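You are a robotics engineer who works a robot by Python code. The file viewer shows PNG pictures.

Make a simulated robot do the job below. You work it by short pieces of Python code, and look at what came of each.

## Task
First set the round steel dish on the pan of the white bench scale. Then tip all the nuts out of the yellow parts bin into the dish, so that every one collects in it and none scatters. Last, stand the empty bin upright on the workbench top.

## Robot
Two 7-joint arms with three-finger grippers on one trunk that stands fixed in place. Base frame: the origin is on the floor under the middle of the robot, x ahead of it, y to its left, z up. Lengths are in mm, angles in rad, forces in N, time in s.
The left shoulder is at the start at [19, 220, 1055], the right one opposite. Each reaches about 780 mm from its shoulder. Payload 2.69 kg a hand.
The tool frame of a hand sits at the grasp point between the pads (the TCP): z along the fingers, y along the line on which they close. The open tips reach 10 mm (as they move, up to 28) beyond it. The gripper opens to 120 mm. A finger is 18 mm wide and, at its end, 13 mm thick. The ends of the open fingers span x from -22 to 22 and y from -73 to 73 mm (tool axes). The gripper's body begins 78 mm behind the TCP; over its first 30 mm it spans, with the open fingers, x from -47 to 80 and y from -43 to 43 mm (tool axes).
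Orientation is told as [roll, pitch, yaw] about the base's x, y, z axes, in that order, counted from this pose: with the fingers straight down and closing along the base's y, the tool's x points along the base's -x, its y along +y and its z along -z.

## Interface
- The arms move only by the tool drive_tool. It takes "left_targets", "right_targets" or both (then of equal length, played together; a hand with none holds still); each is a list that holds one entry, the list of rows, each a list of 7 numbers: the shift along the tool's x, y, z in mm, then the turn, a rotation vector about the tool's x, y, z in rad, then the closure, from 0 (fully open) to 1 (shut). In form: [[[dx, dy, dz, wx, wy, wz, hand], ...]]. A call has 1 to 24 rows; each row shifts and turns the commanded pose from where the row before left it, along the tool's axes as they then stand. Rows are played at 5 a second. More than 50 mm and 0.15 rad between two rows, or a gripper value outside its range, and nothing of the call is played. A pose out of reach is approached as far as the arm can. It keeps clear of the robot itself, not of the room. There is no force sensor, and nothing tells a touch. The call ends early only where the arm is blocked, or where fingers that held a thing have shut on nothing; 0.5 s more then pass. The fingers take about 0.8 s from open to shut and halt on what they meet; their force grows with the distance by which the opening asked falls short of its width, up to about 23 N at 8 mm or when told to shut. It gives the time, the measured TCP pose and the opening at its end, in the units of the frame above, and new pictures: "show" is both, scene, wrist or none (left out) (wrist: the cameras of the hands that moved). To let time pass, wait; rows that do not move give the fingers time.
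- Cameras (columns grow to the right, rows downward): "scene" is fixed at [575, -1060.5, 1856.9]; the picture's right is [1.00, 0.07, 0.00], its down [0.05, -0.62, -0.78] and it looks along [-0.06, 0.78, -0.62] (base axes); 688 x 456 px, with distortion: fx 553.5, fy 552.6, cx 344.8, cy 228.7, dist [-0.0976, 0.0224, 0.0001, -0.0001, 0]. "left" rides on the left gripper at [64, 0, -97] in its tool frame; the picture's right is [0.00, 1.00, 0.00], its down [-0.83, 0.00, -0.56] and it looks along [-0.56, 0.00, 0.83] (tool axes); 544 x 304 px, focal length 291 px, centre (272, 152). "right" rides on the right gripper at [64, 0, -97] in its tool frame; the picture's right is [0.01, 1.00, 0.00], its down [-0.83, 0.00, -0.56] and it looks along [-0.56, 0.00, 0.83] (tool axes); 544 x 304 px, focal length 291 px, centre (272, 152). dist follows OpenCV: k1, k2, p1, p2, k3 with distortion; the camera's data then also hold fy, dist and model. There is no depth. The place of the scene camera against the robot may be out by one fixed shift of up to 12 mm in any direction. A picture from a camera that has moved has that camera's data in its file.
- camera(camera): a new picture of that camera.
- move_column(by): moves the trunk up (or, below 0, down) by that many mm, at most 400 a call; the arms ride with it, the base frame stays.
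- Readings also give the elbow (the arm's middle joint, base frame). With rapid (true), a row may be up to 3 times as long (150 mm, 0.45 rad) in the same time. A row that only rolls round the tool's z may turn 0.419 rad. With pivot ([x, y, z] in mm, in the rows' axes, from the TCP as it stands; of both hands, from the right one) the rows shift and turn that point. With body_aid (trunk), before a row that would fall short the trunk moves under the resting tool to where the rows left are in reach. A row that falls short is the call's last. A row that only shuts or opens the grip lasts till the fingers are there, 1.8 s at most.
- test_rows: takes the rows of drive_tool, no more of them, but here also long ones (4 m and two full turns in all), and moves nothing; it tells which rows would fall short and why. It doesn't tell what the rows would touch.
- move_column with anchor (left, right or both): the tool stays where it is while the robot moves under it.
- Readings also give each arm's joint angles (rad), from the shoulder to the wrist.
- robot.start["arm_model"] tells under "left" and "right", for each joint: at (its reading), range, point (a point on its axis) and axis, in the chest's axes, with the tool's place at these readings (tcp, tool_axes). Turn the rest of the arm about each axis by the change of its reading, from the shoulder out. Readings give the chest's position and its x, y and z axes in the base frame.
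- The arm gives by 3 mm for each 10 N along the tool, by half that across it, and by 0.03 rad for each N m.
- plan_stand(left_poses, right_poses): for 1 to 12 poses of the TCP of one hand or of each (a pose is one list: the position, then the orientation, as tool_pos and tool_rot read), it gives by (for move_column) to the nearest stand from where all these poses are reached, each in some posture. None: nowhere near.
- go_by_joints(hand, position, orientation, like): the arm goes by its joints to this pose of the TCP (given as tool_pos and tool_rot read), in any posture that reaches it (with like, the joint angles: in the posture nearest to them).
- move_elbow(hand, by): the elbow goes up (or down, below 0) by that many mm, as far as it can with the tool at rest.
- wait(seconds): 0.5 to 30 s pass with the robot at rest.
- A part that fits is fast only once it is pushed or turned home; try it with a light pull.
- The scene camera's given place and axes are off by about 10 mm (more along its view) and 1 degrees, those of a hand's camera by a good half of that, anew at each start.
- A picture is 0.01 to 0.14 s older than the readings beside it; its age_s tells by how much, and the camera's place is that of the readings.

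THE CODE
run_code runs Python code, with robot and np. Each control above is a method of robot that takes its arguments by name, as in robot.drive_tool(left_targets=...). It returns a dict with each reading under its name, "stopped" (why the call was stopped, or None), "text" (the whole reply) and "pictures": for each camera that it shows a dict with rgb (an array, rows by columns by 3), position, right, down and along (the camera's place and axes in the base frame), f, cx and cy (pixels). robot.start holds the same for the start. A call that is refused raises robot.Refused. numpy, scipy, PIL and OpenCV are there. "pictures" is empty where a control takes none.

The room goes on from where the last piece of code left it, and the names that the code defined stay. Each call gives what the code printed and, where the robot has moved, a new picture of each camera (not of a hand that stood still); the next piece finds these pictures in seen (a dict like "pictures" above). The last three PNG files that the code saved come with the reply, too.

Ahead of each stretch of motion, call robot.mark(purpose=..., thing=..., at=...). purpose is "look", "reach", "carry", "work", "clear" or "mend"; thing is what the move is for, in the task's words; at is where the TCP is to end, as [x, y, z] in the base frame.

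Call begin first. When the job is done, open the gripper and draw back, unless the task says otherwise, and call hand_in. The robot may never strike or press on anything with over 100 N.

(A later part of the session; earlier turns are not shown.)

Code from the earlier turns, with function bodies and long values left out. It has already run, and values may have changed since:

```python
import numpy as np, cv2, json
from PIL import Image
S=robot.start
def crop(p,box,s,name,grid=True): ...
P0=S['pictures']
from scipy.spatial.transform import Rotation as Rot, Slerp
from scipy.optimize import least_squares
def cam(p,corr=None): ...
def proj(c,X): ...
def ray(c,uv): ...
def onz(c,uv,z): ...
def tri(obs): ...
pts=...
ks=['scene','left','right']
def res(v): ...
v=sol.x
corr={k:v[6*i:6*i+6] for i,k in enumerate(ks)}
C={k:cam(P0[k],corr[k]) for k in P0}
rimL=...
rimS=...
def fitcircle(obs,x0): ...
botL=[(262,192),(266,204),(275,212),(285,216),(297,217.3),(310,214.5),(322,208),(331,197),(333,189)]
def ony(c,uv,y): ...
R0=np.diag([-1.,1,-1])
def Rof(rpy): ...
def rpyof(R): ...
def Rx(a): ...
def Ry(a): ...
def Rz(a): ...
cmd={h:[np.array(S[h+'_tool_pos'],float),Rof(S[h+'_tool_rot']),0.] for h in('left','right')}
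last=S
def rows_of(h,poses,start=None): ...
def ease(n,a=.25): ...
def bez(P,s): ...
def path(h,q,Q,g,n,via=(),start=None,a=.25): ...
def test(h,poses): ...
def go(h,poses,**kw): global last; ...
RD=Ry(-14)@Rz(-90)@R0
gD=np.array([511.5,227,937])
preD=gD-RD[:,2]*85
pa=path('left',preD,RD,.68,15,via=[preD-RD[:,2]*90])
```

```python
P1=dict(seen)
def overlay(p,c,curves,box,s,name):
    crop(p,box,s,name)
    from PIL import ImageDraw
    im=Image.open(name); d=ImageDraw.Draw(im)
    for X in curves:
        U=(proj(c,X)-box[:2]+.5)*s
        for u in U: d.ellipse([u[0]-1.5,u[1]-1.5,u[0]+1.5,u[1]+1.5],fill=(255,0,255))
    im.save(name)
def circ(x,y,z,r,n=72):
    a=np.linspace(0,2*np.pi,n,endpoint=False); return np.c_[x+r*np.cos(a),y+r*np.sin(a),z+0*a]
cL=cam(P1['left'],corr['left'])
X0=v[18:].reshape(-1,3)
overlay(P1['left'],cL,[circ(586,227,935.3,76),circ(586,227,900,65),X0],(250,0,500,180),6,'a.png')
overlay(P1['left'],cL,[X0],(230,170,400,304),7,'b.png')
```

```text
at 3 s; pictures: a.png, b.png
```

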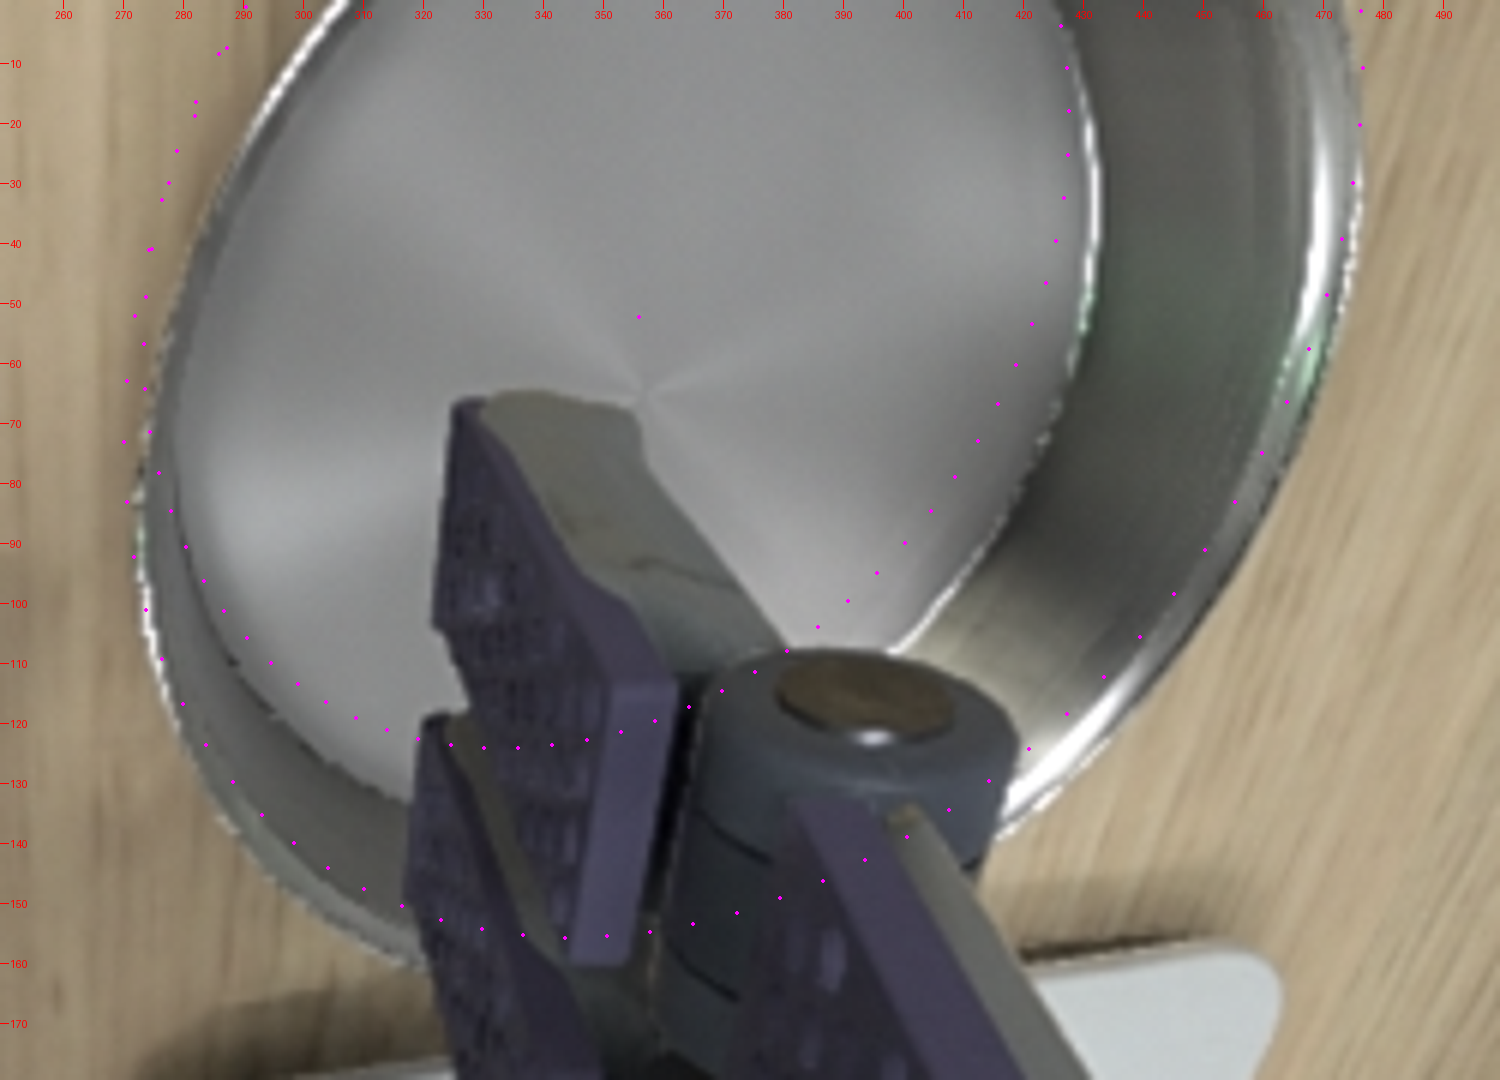

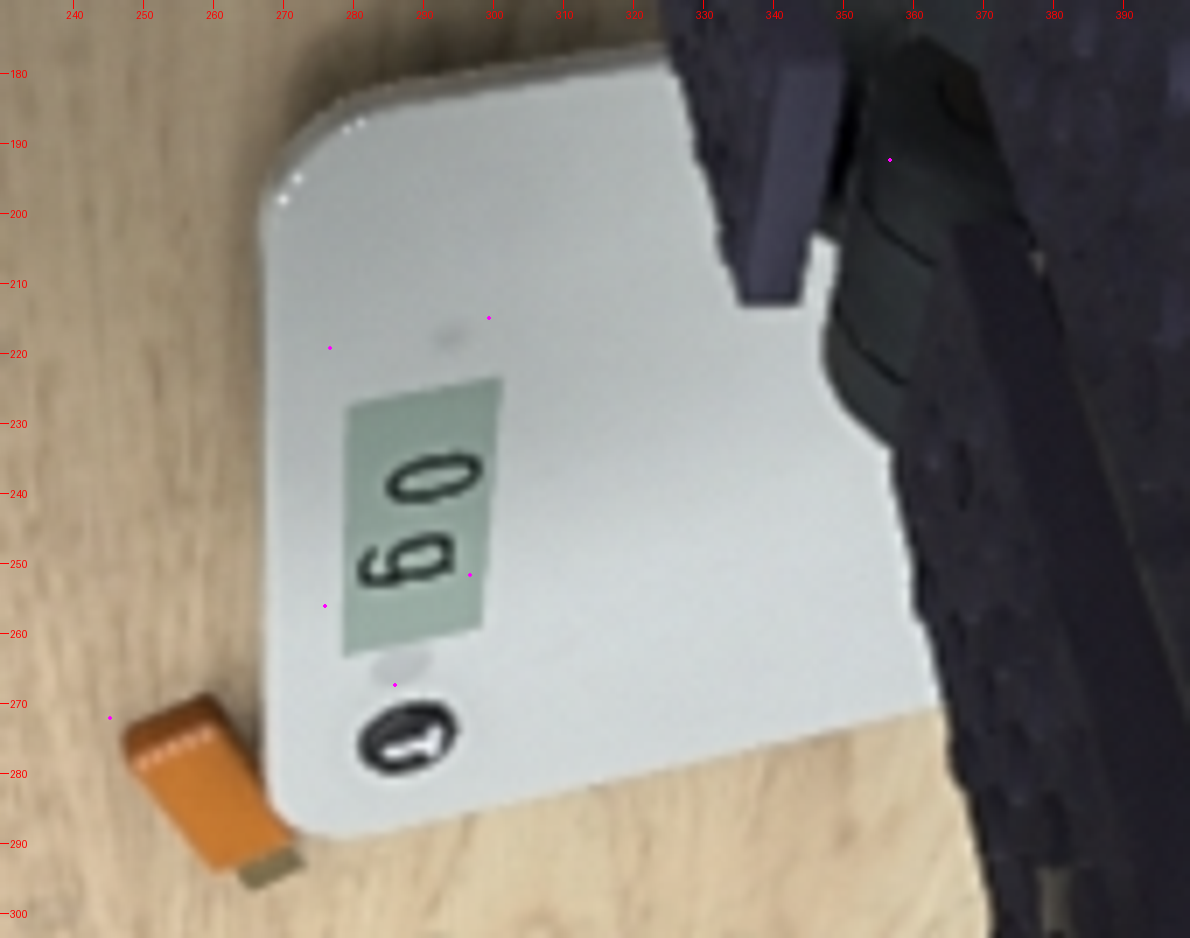

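```python
views={'scene':('scene',P0['scene']),'left':('left',P0['left']),'right':('right',P0['right']),'l1':('left',P1['left'])}
for n,uv in dict(d1=(278.3,263.4),d2=(278.8,227.6),d3=(301.2,223.3),d4=(298.2,259.1),btn=(287.7,274.9),dishc=(356.7,66)).items(): pts[n]['l1']=uv
def bundle():
    global corr,C,PX
    names=list(pts); vs=[k for k in views if k!='scene']; nv=len(vs); o=18+6*nv
    def cams(v):
        cr={k:v[6*i:6*i+6] for i,k in enumerate(ks)}
        return cr,{k:cam(views[k][1],cr[views[k][0]]+(v[18+6*vs.index(k):24+6*vs.index(k)] if k!='scene' else 0)) for k in views}
    def res(v):
        cr,cs=cams(v); X=v[o:].reshape(-1,3); r=[]
        for x,n in zip(X,names):
            for k,uv in pts[n].items(): r+=list((proj(cs[k],x)[0]-uv)/0.5)
        r+=list(v[:6]/[10,10,14,.012,.012,.012])+list(v[6:12]/[3,3,4,.007,.007,.007])+list(v[12:18]/[3,3,4,.007,.007,.007])
        r+=list(v[18:o]/np.tile([.5,.5,.5,.001,.001,.001],nv))
        r+=list((X[:7,2]-X[:7,2].mean())/0.3)
        return np.array(r)
    v0=np.r_[np.zeros(o),np.concatenate([tri([(cam(views[k][1],corr[views[k][0]]),q[k]) for k in q]) for q in pts.values()])]
    s=least_squares(res,v0,x_scale='jac',loss='soft_l1',f_scale=2); corr,C=cams(s.x); PX=dict(zip(names,s.x[o:].reshape(-1,3)))
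    print(s.cost,{k:c.round(4).tolist() for k,c in corr.items()})
    for n in names: print(n,PX[n].round(1),max(np.abs(proj(C[k],PX[n])[0]-uv).max() for k,uv in pts[n].items()).round(1))
bundle()
rim1=[(304,0),(291,20),(281,42),(274.5,65),(271.7,85),(273,105),(279,125),(287,139),(300,152),(315,160),(418,139),(435,122.5),(452,101),(465,77),(473,55),(476.5,30),(474.5,5)]
print(fitcircle([(C['left'],rimL),(C['scene'],rimS),(C['l1'],rim1)],[585,228,935,72]))
for z in (890,895,900,905): print(z,'bench edge',[onz(C['left'],u,z).round(1) for u in [(160,116),(400,116)]],[onz(C['l1'],u,z).round(1) for u in [(151,0),(207,300)]],[onz(C['scene'],u,z).round() for u in [(323.5,270),(341,150)]])
```

```text
7.301372023983702 {'scene': [2.3396, 3.8442, 13.2316, -0.0123, -0.0114, 0.0095], 'left': [-3.244, 1.9658, -1.4117, -0.0054, -0.0046, -0.0048], 'right': [-1.3719, -2.6962, -1.3285, -0.0001, -0.0024, 0.0055]}
d1 [5.182e+02 9.000e-01 9.172e+02] 0.2
d2 [518.1  60.3 917.2] 0.3
d3 [542.2  60.3 917.2] 0.2
d4 [542.2   1.  917.3] 0.2
btn [530.3 -24.7 917.4] 0.2
spot [603.6  78.1 917.2] 0.3
logo [706.3  32.4 917.3] 0.2
red [ 7.980e+02 -3.000e-01  9.271e+02] 0.2
dishc [579.3 220.4 912.1] 0.3
binRL [ 470.1 -228.  1021.7] 0.2
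binRR [ 617.1 -232.1 1022.7] 0.1
binFLb [ 466.1 -458.6  898.4] 0.1
card [603.6 434.  901.8] 0.1
usb [483.  -32.5 906.6] 0.3
(array([580.24701149, 220.24392791, 940.43180196,  75.07176589]), np.float64(0.7897879316373545))
890 bench edge [array([440.3,  -1.7, 890. ]), array([440. , 377.1, 890. ])] [array([436.8, 267.2, 890. ]), array([429.7, -85.3, 890. ])] [array([434., -55., 890.]), array([432., 521., 890.])]
895 bench edge [array([4.378e+02, 5.000e-01, 8.950e+02]), array([437.5, 374.7, 895. ])] [array([437.4, 267.7, 895. ]), array([430.4, -76.9, 895. ])] [array([435., -60., 895.]), array([432., 512., 895.])]
900 bench edge [array([435.2,   2.7, 900. ]), array([434.9, 372.3, 900. ])] [array([438. , 268.2, 900. ]), array([431.2, -68.5, 900. ])] [array([436., -66., 900.]), array([433., 504., 900.])]
905 bench edge [array([432.6,   4.9, 905. ]), array([432.3, 369.9, 905. ])] [array([438.5, 268.8, 905. ]), array([431.9, -60.1, 905. ])] [array([437., -71., 905.]), array([434., 496., 905.])]
at 3 s; pictures: none, as the robot has not moved
```

```python
bot1=[(278.5,75),(280,92),(288,109),(300,122),(316,132),(399,108),(415,89),(426,66),(431.5,45),(431.5,25),(426,2)]
botS=[(362.5,198),(367,191.5),(375,188),(386,187),(395,188.7),(402,193),(406,198)]
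print(fitcircle([(C['left'],botL),(C['l1'],bot1),(C['scene'],botS)],[585,228,905,65]))
print(onz(C['left'],(299,159.7),900),onz(C['scene'],(383,214),900))
crop(P0['scene'],(350,168,420,222),16,'a.png')
crop(P0['left'],(245,150,350,240),11,'b.png')
```

```text
(array([580.06380453, 220.35764217, 912.51844771,  62.74539496]), np.float64(0.5334137787465136))
[517.9293143  221.52671039 900.        ] [577.63296067 169.31654933 900.        ]
at 3 s; pictures: a.png, b.png
```

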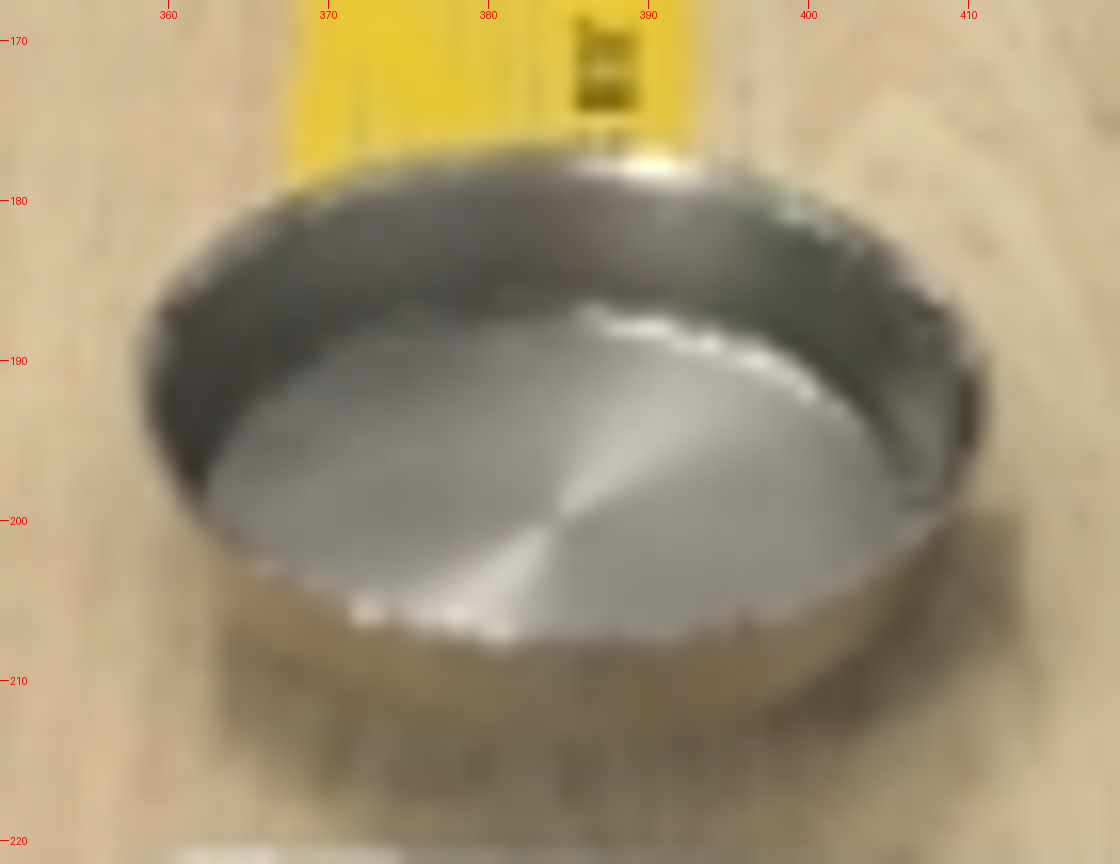

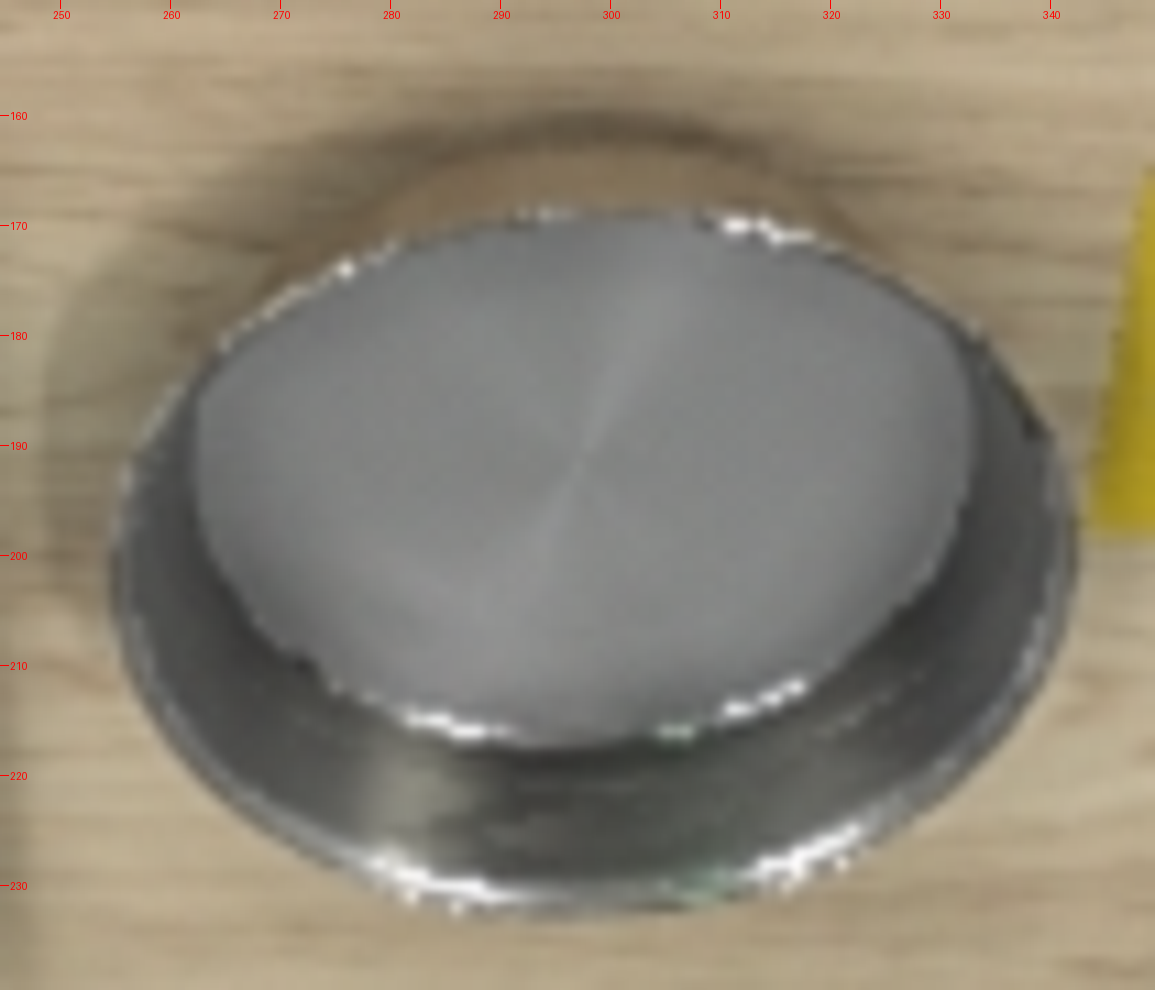

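```python
RD=Ry(-18)@Rz(-90)@R0
gD=np.array([507.2,219.8,944.5])
robot.mark(purpose='reach',thing='round steel dish',at=gD.tolist())
pa=path('left',gD,RD,.76,7,via=[gD-RD[:,2]*45])
pa+=[(gD,RD,1.0)]
r=go('left',pa)
```

```text
stopped None t 5.7 pos [506.3, 221.1, 943.3] cmd [507.2 219.8 944.5] roterr [0.007 0.003 0.003] w 0.2 q [2.3, 0.724, 1.192, 1.602, -1.443, -1.314, -0.733] elbow [231.4, 392.6, 1153.8] chest [0.9, 1.0, 1057.9]
at 6 s; pictures: scene, left
```

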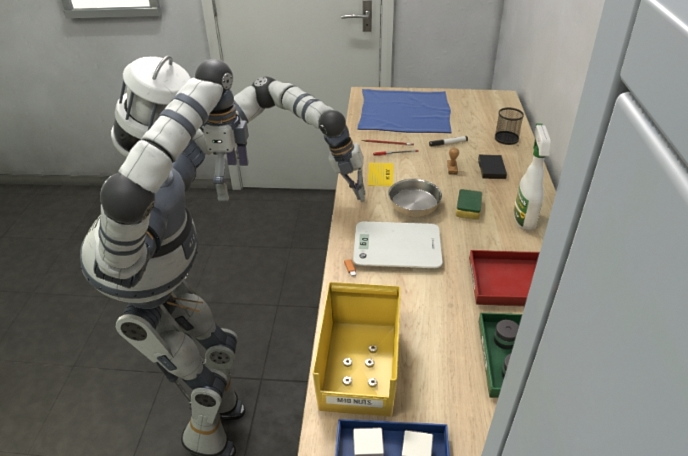

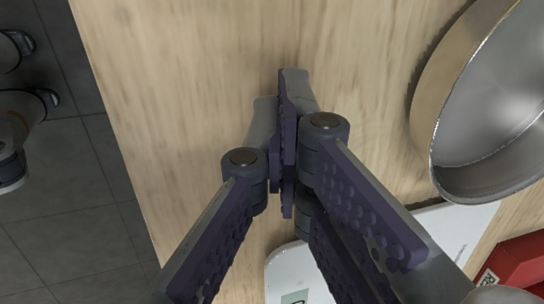

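```python
P2=dict(seen)
print(r['text'])
crop(P2['left'],(200,0,544,304),4,'a.png')
crop(P2['scene'],(320,130,500,235),8,'b.png')
crop(P1['scene'],(320,130,500,235),8,'c.png')
```

```text
clock: 5.7
left_tool_pos: [506.3, 221.1, 943.3]
left_tool_rot: [0.311, 0.007, -1.568]
left_grip_width: 0.2
left_joint angles: [2.3, 0.724, 1.192, 1.602, -1.443, -1.314, -0.733]
left_elbow: [231.4, 392.6, 1153.8]
right_tool_pos: [257.7, -112.1, 1202.1]
right_tool_rot: [-0.001, 0.001, -0.003]
right_grip_width: 120.0
right_joint angles: [2.943, 0.454, 1.37, 1.478, -0.564, -1.958, 1.129]
right_elbow: [140.9, -321.7, 1300.4]
left joints allow a turn about the tool's z of: [2.269, -3.665]
trunk travel left (down, up): [-417.0, 21.0]
chest position: [0.9, 1.0, 1057.9]
chest axes: [[0.972, 0.0, -0.2349], [0.0, 1.0, 0.0], [0.2349, 0.0, 0.972]]
at 6 s; pictures: a.png, b.png, c.png
```

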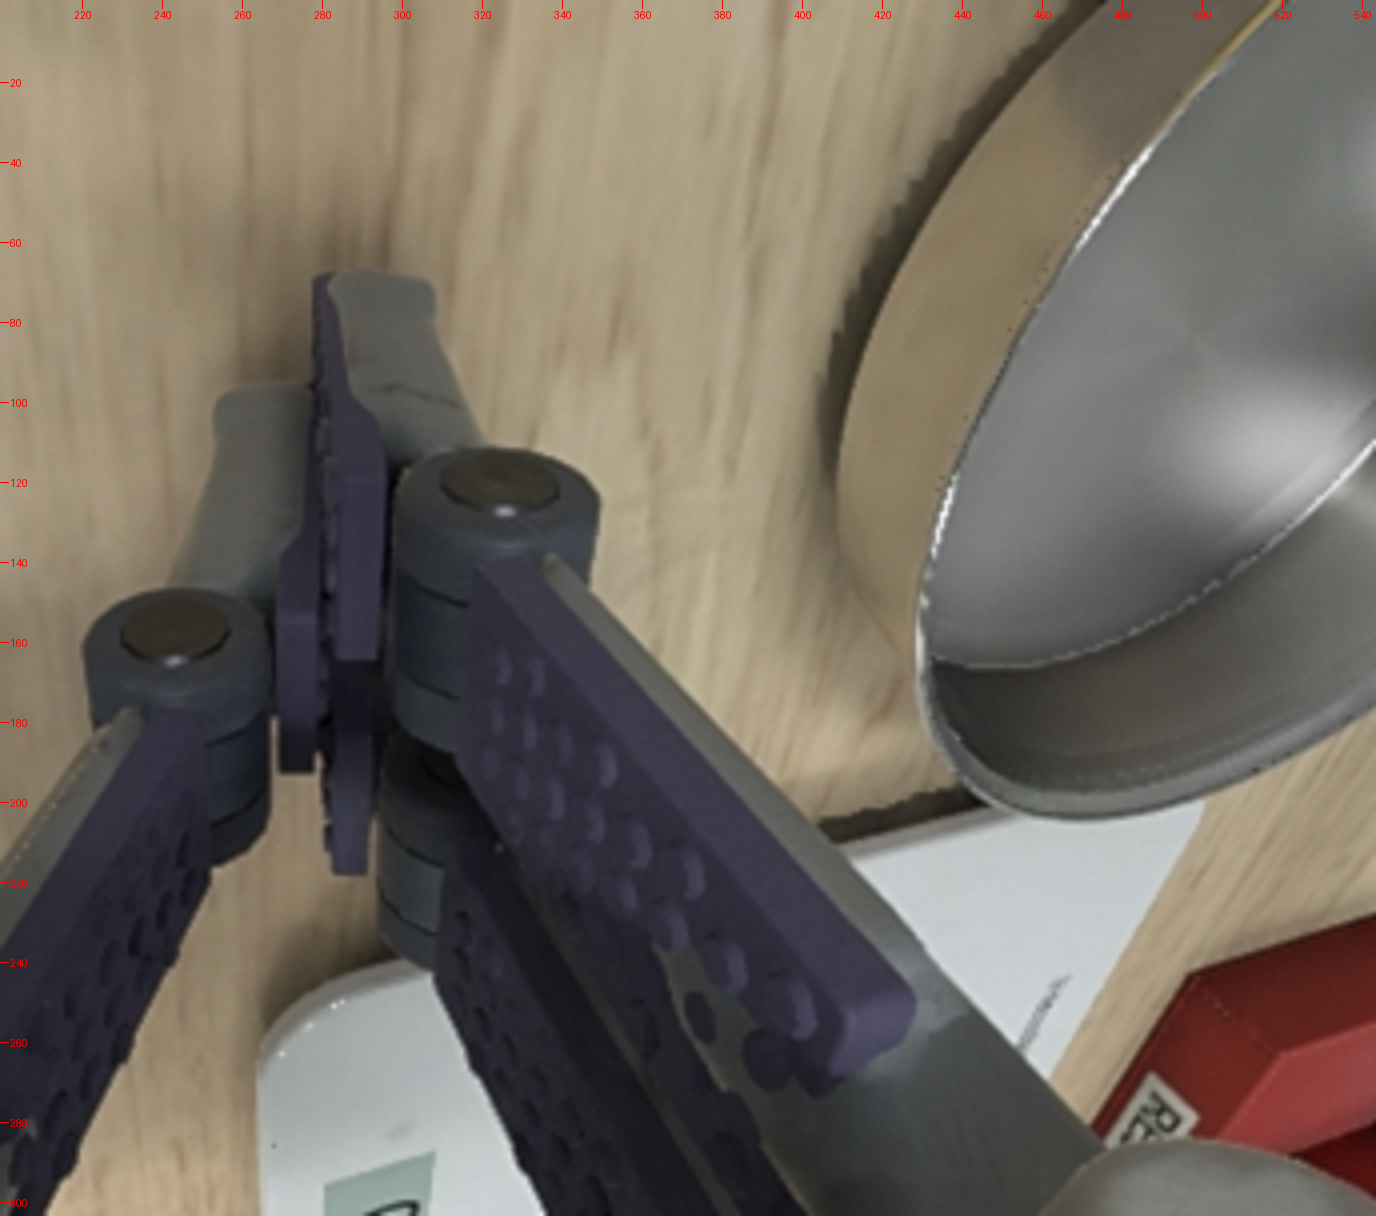

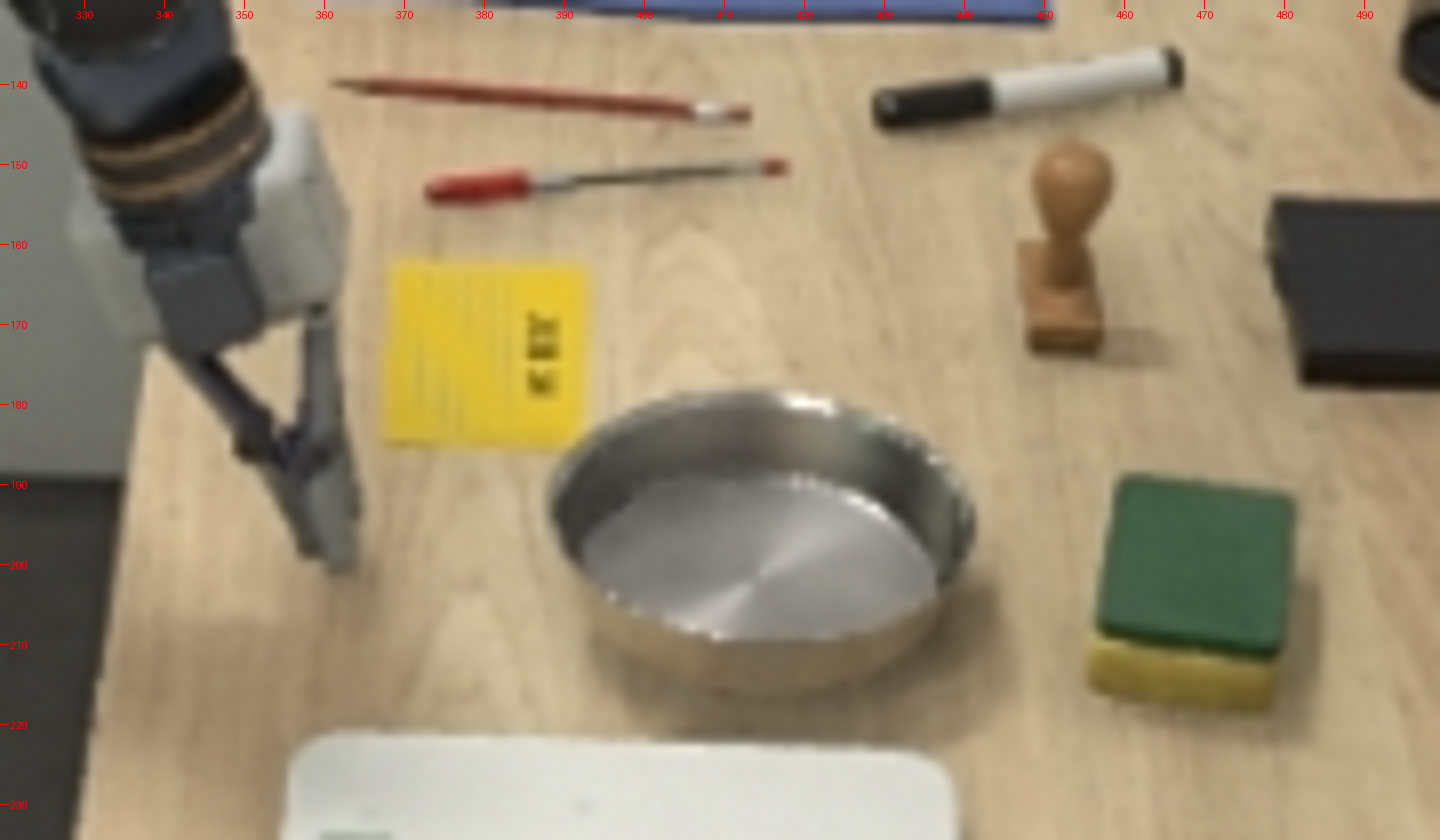

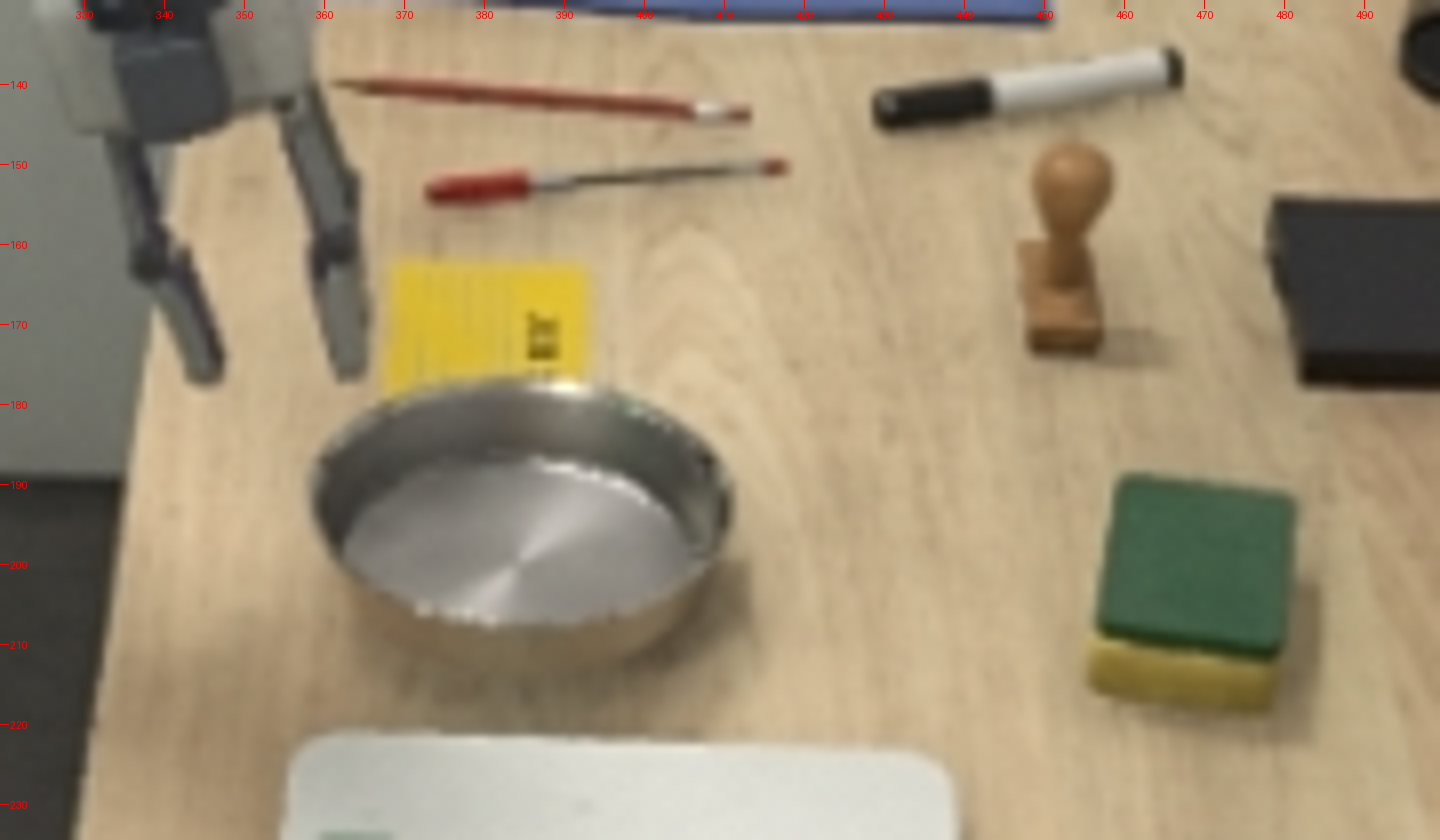

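```python
views['l2']=('left',P2['left'])
pts['d2']['l2']=(280.3,295.3); pts['d3']['l2']=(308.3,287.3); pts['logo']['l2']=(460,253.5); pts['red']['l2']=(519,262)
pts['dishc2']=dict(l2=(498.5,85),scene=(414,201.6))
pts['cardB']=dict(left=(348.7,165),scene=(367.3,184.7))
pts['redB']=dict(left=(194,260.6),right=(322.3,273.5),l2=(496.5,242.5))
bundle()
rim2=[(516,0),(498,21),(482,41),(466,63),(452,86),(441,108),(433,130),(428.5,152),(428,170),(432,185),(442,197),(456,203),(472,204.5),(492,201),(512,194),(530,185.5),(543,177)]
rimS2=[(387.8,193),(390,187),(396,182),(405,178.7),(415,178.2),(425,179.6),(433,183.3),(439,188.5),(441.4,194.5),(439,201),(432,206),(422,209),(411,209.5),(400,207),(392,202)]
print(fitcircle([(C['left'],rimL),(C['scene'],rimS),(C['l1'],rim1)],[585,228,935,72]))
D2,e=fitcircle([(C['l2'],rim2),(C['scene'],rimS2)],[665,215,940,75]);print(D2,e)
ob=[(476,0),(457,21),(439,43),(424,66),(414,88),(409,108),(408.5,125),(413,142)]
for z in (898,901,904,907,910,913): print(z,[np.linalg.norm(onz(C['l2'],u,z)[:2]-D2[:2]).round(1) for u in ob])
ib=[(434,164),(450,166.3),(470,163),(490,154),(510,141),(530,123),(543,110)]
for z in (906,909,912,915): print('in',z,[np.linalg.norm(onz(C['l2'],u,z)[:2]-D2[:2]).round(1) for u in ib])
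pm=np.array(r['left_tool_pos']);Rm=Rof(r['left_tool_rot'])
for t in ([-22,6,28],[22,0,28],[22,13,28],[9,-13,28],[22,0,-15],[-9,-6,28]): print(t,proj(C['scene'],pm+Rm@t).round(1),proj(C['l2'],pm+Rm@t).round(1))
```

```text
15.104433507031343 {'scene': [1.1006, 3.4654, 17.2903, -0.012, -0.0107, 0.0076], 'left': [-3.1293, 1.8523, -1.097, -0.0065, -0.0043, -0.0035], 'right': [-1.2336, -3.1441, -1.2514, -0.0017, -0.0013, 0.0046]}
d1 [517.9   1.5 918. ] 0.2
d2 [517.8  60.8 918. ] 0.3
d3 [541.6  60.7 918.1] 0.4
d4 [541.8   1.6 918.1] 0.2
btn [529.9 -24.  918.1] 0.2
spot [603.2  78.7 918. ] 0.2
logo [707.5  34.4 917.9] 1.1
red [ 7.952e+02 -2.000e-01  9.294e+02] 0.7
dishc [578.7 220.4 913.3] 0.3
binRL [ 469.9 -227.1 1022.3] 0.2
binRR [ 616.4 -231.  1023.6] 0.1
binFLb [ 466.3 -457.   899.4] 0.1
card [602.9 433.2 903.5] 0.2
usb [482.8 -32.  907.4] 0.3
dishc2 [662.3 214.5 913.5] 0.3
cardB [527.3 306.7 903. ] 0.0
redB [7.938e+02 9.000e-01 9.025e+02] 0.3
(array([579.73698585, 220.25330513, 941.41788575,  74.82527492]), np.float64(0.8526657140344706))
[662.03556133 215.90872705 942.39121725  75.15205933] 0.7528036860328102
898 [np.float64(51.7), np.float64(48.3), np.float64(47.6), np.float64(48.7), np.float64(50.5), np.float64(52.6), np.float64(55.1), np.float64(59.0)]
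901 [np.float64(53.8), np.float64(51.1), np.float64(50.9), np.float64(51.9), np.float64(53.4), np.float64(55.0), np.float64(56.7), np.float64(59.3)]
904 [np.float64(56.1), np.float64(54.0), np.float64(54.1), np.float64(55.2), np.float64(56.4), np.float64(57.4), np.float64(58.4), np.float64(60.0)]
907 [np.float64(58.5), np.float64(57.0), np.float64(57.3), np.float64(58.4), np.float64(59.4), np.float64(59.9), np.float64(60.3), np.float64(60.8)]
910 [np.float64(61.0), np.float64(60.0), np.float64(60.6), np.float64(61.6), np.float64(62.4), np.float64(62.6), np.float64(62.4), np.float64(62.0)]
913 [np.float64(63.6), np.float64(63.0), np.float64(63.8), np.float64(64.9), np.float64(65.4), np.float64(65.3), np.float64(64.6), np.float64(63.4)]
in 906 [np.float64(66.6), np.float64(70.0), np.float64(73.8), np.float64(76.2), np.float64(78.1), np.float64(78.4), np.float64(79.5)]
in 909 [np.float64(65.0), np.float64(67.1), np.float64(69.7), np.float64(71.1), np.float64(72.3), np.float64(72.2), np.float64(73.1)]
in 912 [np.float64(63.8), np.float64(64.5), np.float64(65.8), np.float64(66.2), np.float64(66.6), np.float64(66.0), np.float64(66.8)]
in 915 [np.float64(63.0), np.float64(62.3), np.float64(62.1), np.float64(61.4), np.float64(61.0), np.float64(59.8), np.float64(60.4)]
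[-22, 6, 28] [[363.3 201.9]] [[289.4 147. ]]
[22, 0, 28] [[362.  193.1]] [[278.7  63.1]]
[22, 13, 28] [[366.4 192.2]] [[308.4  63. ]]
[9, -13, 28] [[357.5 196.8]] [[250.4  91.2]]
[22, 0, -15] [[357.5 181.3]] [[281.2 105.5]]
[-9, -6, 28] [[359.5 200. ]] [[266.1 125.2]]
at 6 s; pictures: none, as the robot has not moved
```

```python
DC=np.array([662.1,215.3])
phi=-20
u=np.array([np.cos(np.radians(phi)),np.sin(np.radians(phi)),0])
RD2=Rz(phi)@Ry(-19)@Rz(90)@R0
gD2=np.r_[DC,943.5]-u*74+[.7,-1.2,0]
pre2=gD2-RD2[:,2]*50
p0=cmd['left'][0]
pa=[]
for s in ease(22,.12):
    pa.append((bez([p0,p0+[-10,0,65],pre2-RD2[:,2]*25,pre2],s),Rz(phi*s)@Ry(-18-s)@Rz(-90+180*s)@R0,.66))
print(RD2.round(2),gD2)
test('left',pa+[(gD2,RD2,.66),(gD2+[-40,-184,15],RD2,.66)])
```

```text
[[-0.34 -0.89  0.31]
 [-0.94  0.32 -0.11]
 [-0.   -0.33 -0.95]] [593.26274606 239.40949061 943.5       ]
max step 188.9 0.145
every row is in reach
at 6 s; pictures: scene
```

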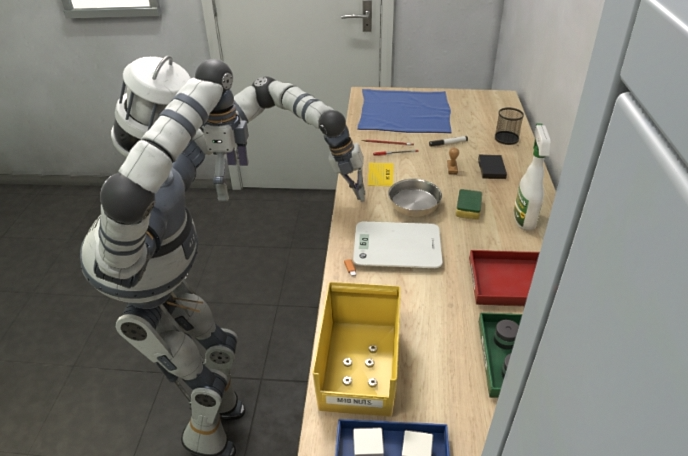

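```python
robot.mark(purpose='mend',thing='round steel dish',at=gD2.tolist())
r=go('left',pa,show='both')
P3=r['pictures']
c=cam(P3['left'],corr['left'])
def tipbox(p,R,w,z=25):
    L=[]
    for (x0,x1,y0,y1) in [(-9,9,-w/2-13,-w/2),(-22,-4,w/2,w/2+13),(4,22,w/2,w/2+13)]:
        for t in np.linspace(0,1,6): L+=[[x0+(x1-x0)*t,y0,z],[x0+(x1-x0)*t,y1,z],[x0,y0+(y1-y0)*t,z],[x1,y0+(y1-y0)*t,z]]
    return p+np.array(L)@R.T
overlay(P3['left'],c,[circ(*DC,942,75),circ(*DC,913.5,63),tipbox(gD2+[-.9,1.3,-1.1],RD2,40,0)],(0,0,544,304),3,'a.png')
```

```text
stopped None t 10.4 pos [577.9, 244.1, 989.6] cmd [578.  245.  990.8] roterr [0.001 0.    0.   ] w 41.1 q [2.304, 0.553, 1.108, 1.045, -1.138, -1.302, 1.63] elbow [255.7, 353.4, 1171.2] chest [0.1, -1.2, 1060.5]
at 10 s; pictures: scene, left, a.png
```

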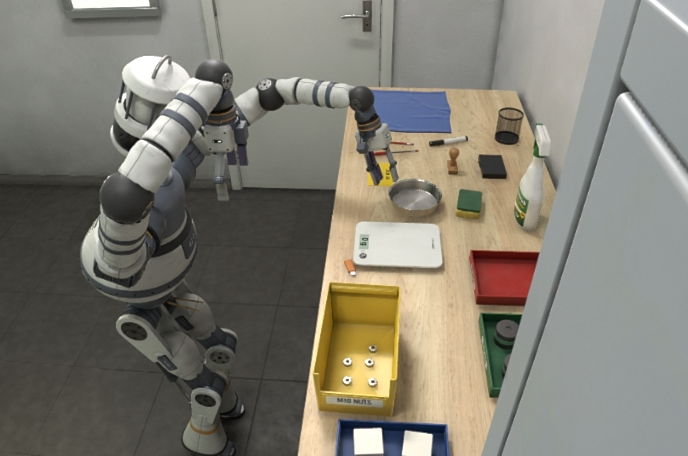

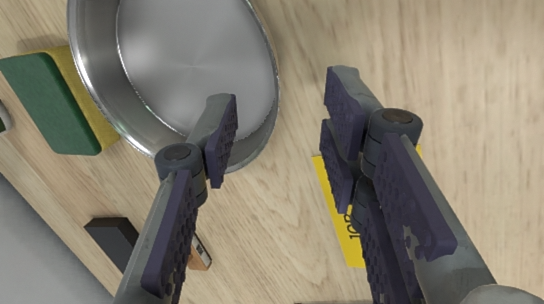

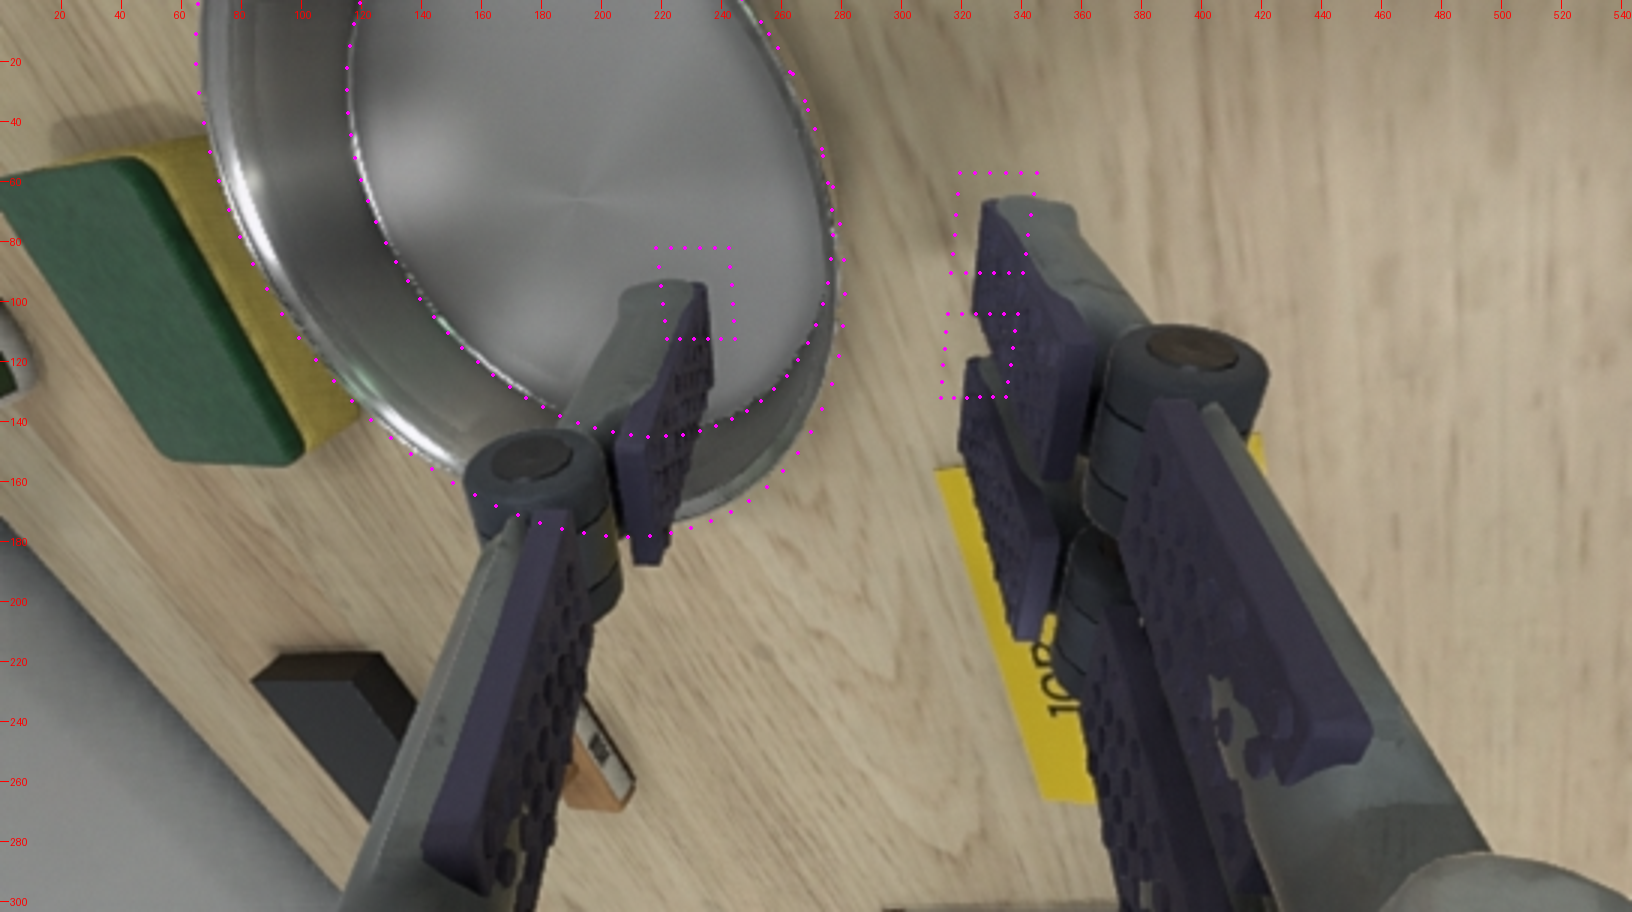

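```python
gD2=np.array([593.0,240.0,944.5])
robot.mark(purpose='mend',thing='round steel dish',at=gD2.tolist())
pa=path('left',gD2,RD2,.66,6)
pa=[(p,R,g) for (p,R,_),g in zip(pa,[.66,.66,.70,.76,.82,.88])]
r=go('left',pa)
```

```text
stopped None t 12.0 pos [592.6, 240.9, 944.6] cmd [593.  240.  944.5] roterr [-0.     0.003 -0.002] w 14.0 q [2.204, 0.527, 1.114, 1.007, -1.168, -1.227, 1.62] elbow [269.6, 345.7, 1147.0] chest [0.5, -1.1, 1060.1]
at 12 s; pictures: scene, left
```

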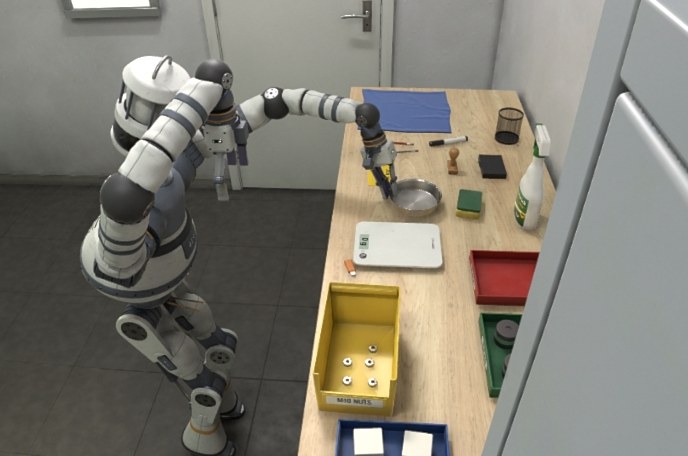

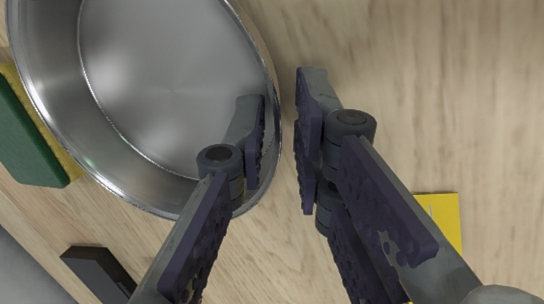

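```python
P4=dict(seen)
c=cam(P4['left'],corr['left'])
overlay(P4['left'],c,[circ(*DC,942,75),circ(*DC,913.5,63)],(180,0,380,230),5,'a.png')
crop(P4['scene'],(340,130,460,225),10,'b.png')
```

```text
at 12 s; pictures: a.png, b.png
```

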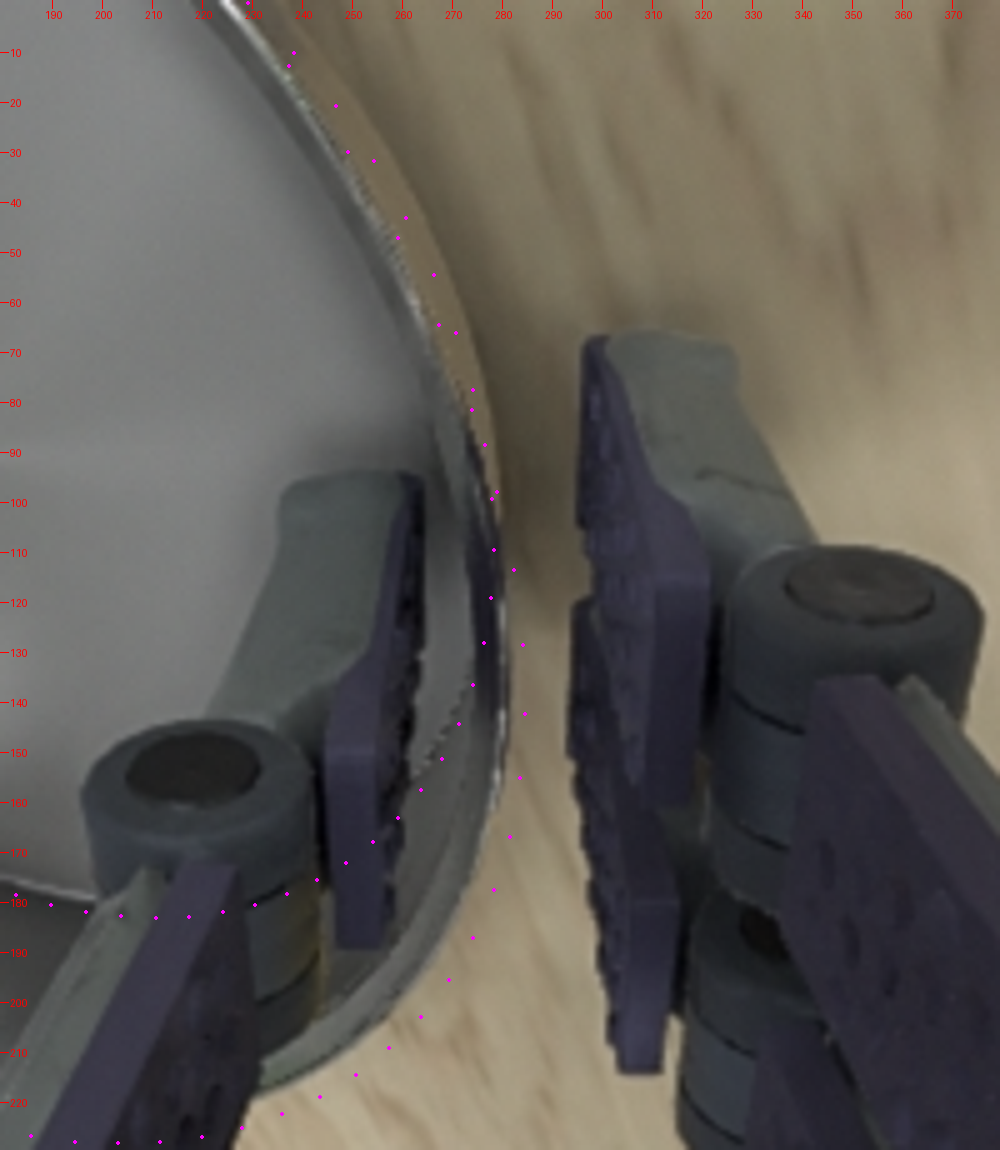

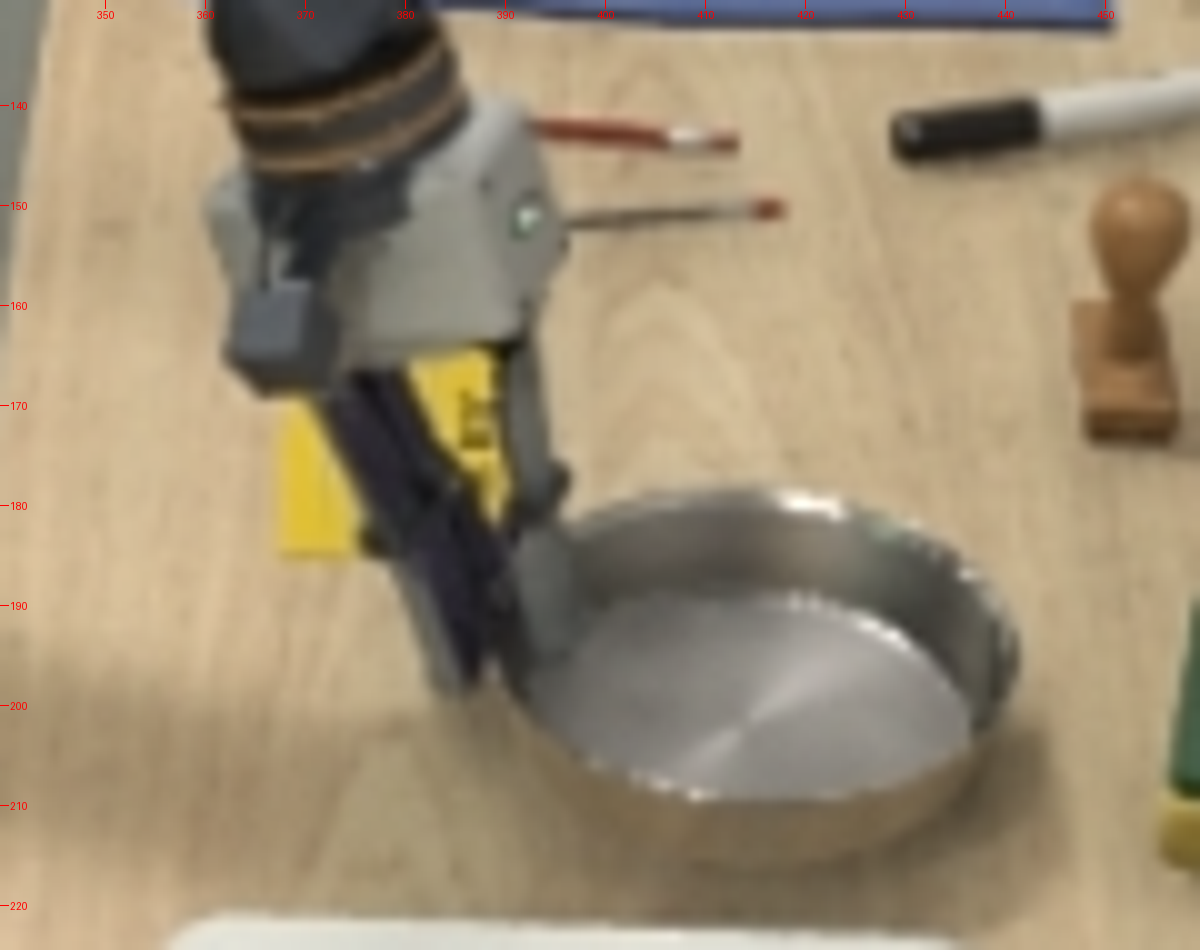

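```python
gD2=gD2+RD2[:,2]*2+u*0.7
robot.mark(purpose='mend',thing='round steel dish',at=gD2.tolist())
r=go('left',[(gD2,RD2,.92),(gD2,RD2,.96),(gD2,RD2,1.)])
```

```text
stopped None t 13.1 pos [594.9, 238.1, 944.1] cmd [594.3 239.5 942.6] roterr [-0.    -0.    -0.001] w 2.6 q [2.199, 0.525, 1.114, 1.002, -1.166, -1.22, 1.618] elbow [269.5, 343.1, 1142.7] chest [0.5, -1.2, 1060.1]
at 13 s; pictures: scene, left
```

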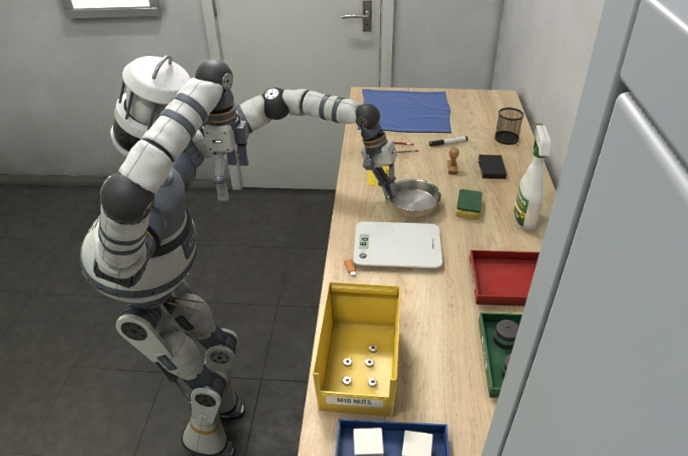

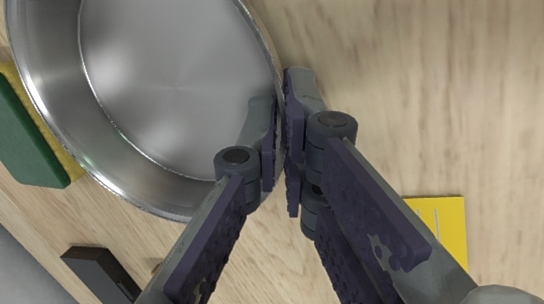

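```python
P5=dict(seen)
print('scale edges',[onz(C['left'],u_,918).round() for u_ in [(185,158.5),(200,246.3),(147,203),(239,203)]])
pG=np.array(last['left_tool_pos'])
place=pG+np.r_[np.array([621,32])-DC,15.5]
robot.mark(purpose='carry',thing='round steel dish',at=place.tolist())
p0=cmd['left'][0]
pa=path('left',place+[0,0,14],RD2,1.,14,via=[p0+[0,0,50],p0+[0,0,70],place+[0,0,60],place+[0,0,45]],a=.3)
print(np.array([p for p,_,_ in pa]).round())
r=go('left',pa)
```

```text
scale edges [array([503.,  35., 918.]), array([725.,  28., 918.]), array([603., -52., 918.]), array([602., 116., 918.])]
[[ 594.  240.  946.]
 [ 594.  239.  955.]
 [ 594.  237.  967.]
 [ 592.  229.  982.]
 [ 588.  209.  994.]
 [ 581.  181. 1003.]
 [ 574.  147. 1007.]
 [ 567.  113. 1008.]
 [ 560.   85. 1005.]
 [ 556.   65.  998.]
 [ 554.   57.  989.]
 [ 554.   55.  981.]
 [ 554.   55.  976.]
 [ 554.   55.  974.]]
stopped None t 16.2 pos [553.4, 56.0, 973.2] cmd [553.8  54.8 973.6] roterr [0.002 0.004 0.   ] w 2.6 q [2.299, 0.206, 1.14, 1.121, -1.148, -1.227, 2.042] elbow [281.4, 253.2, 1183.3] chest [0.4, -0.1, 1060.1]
at 16 s; pictures: scene, left
```

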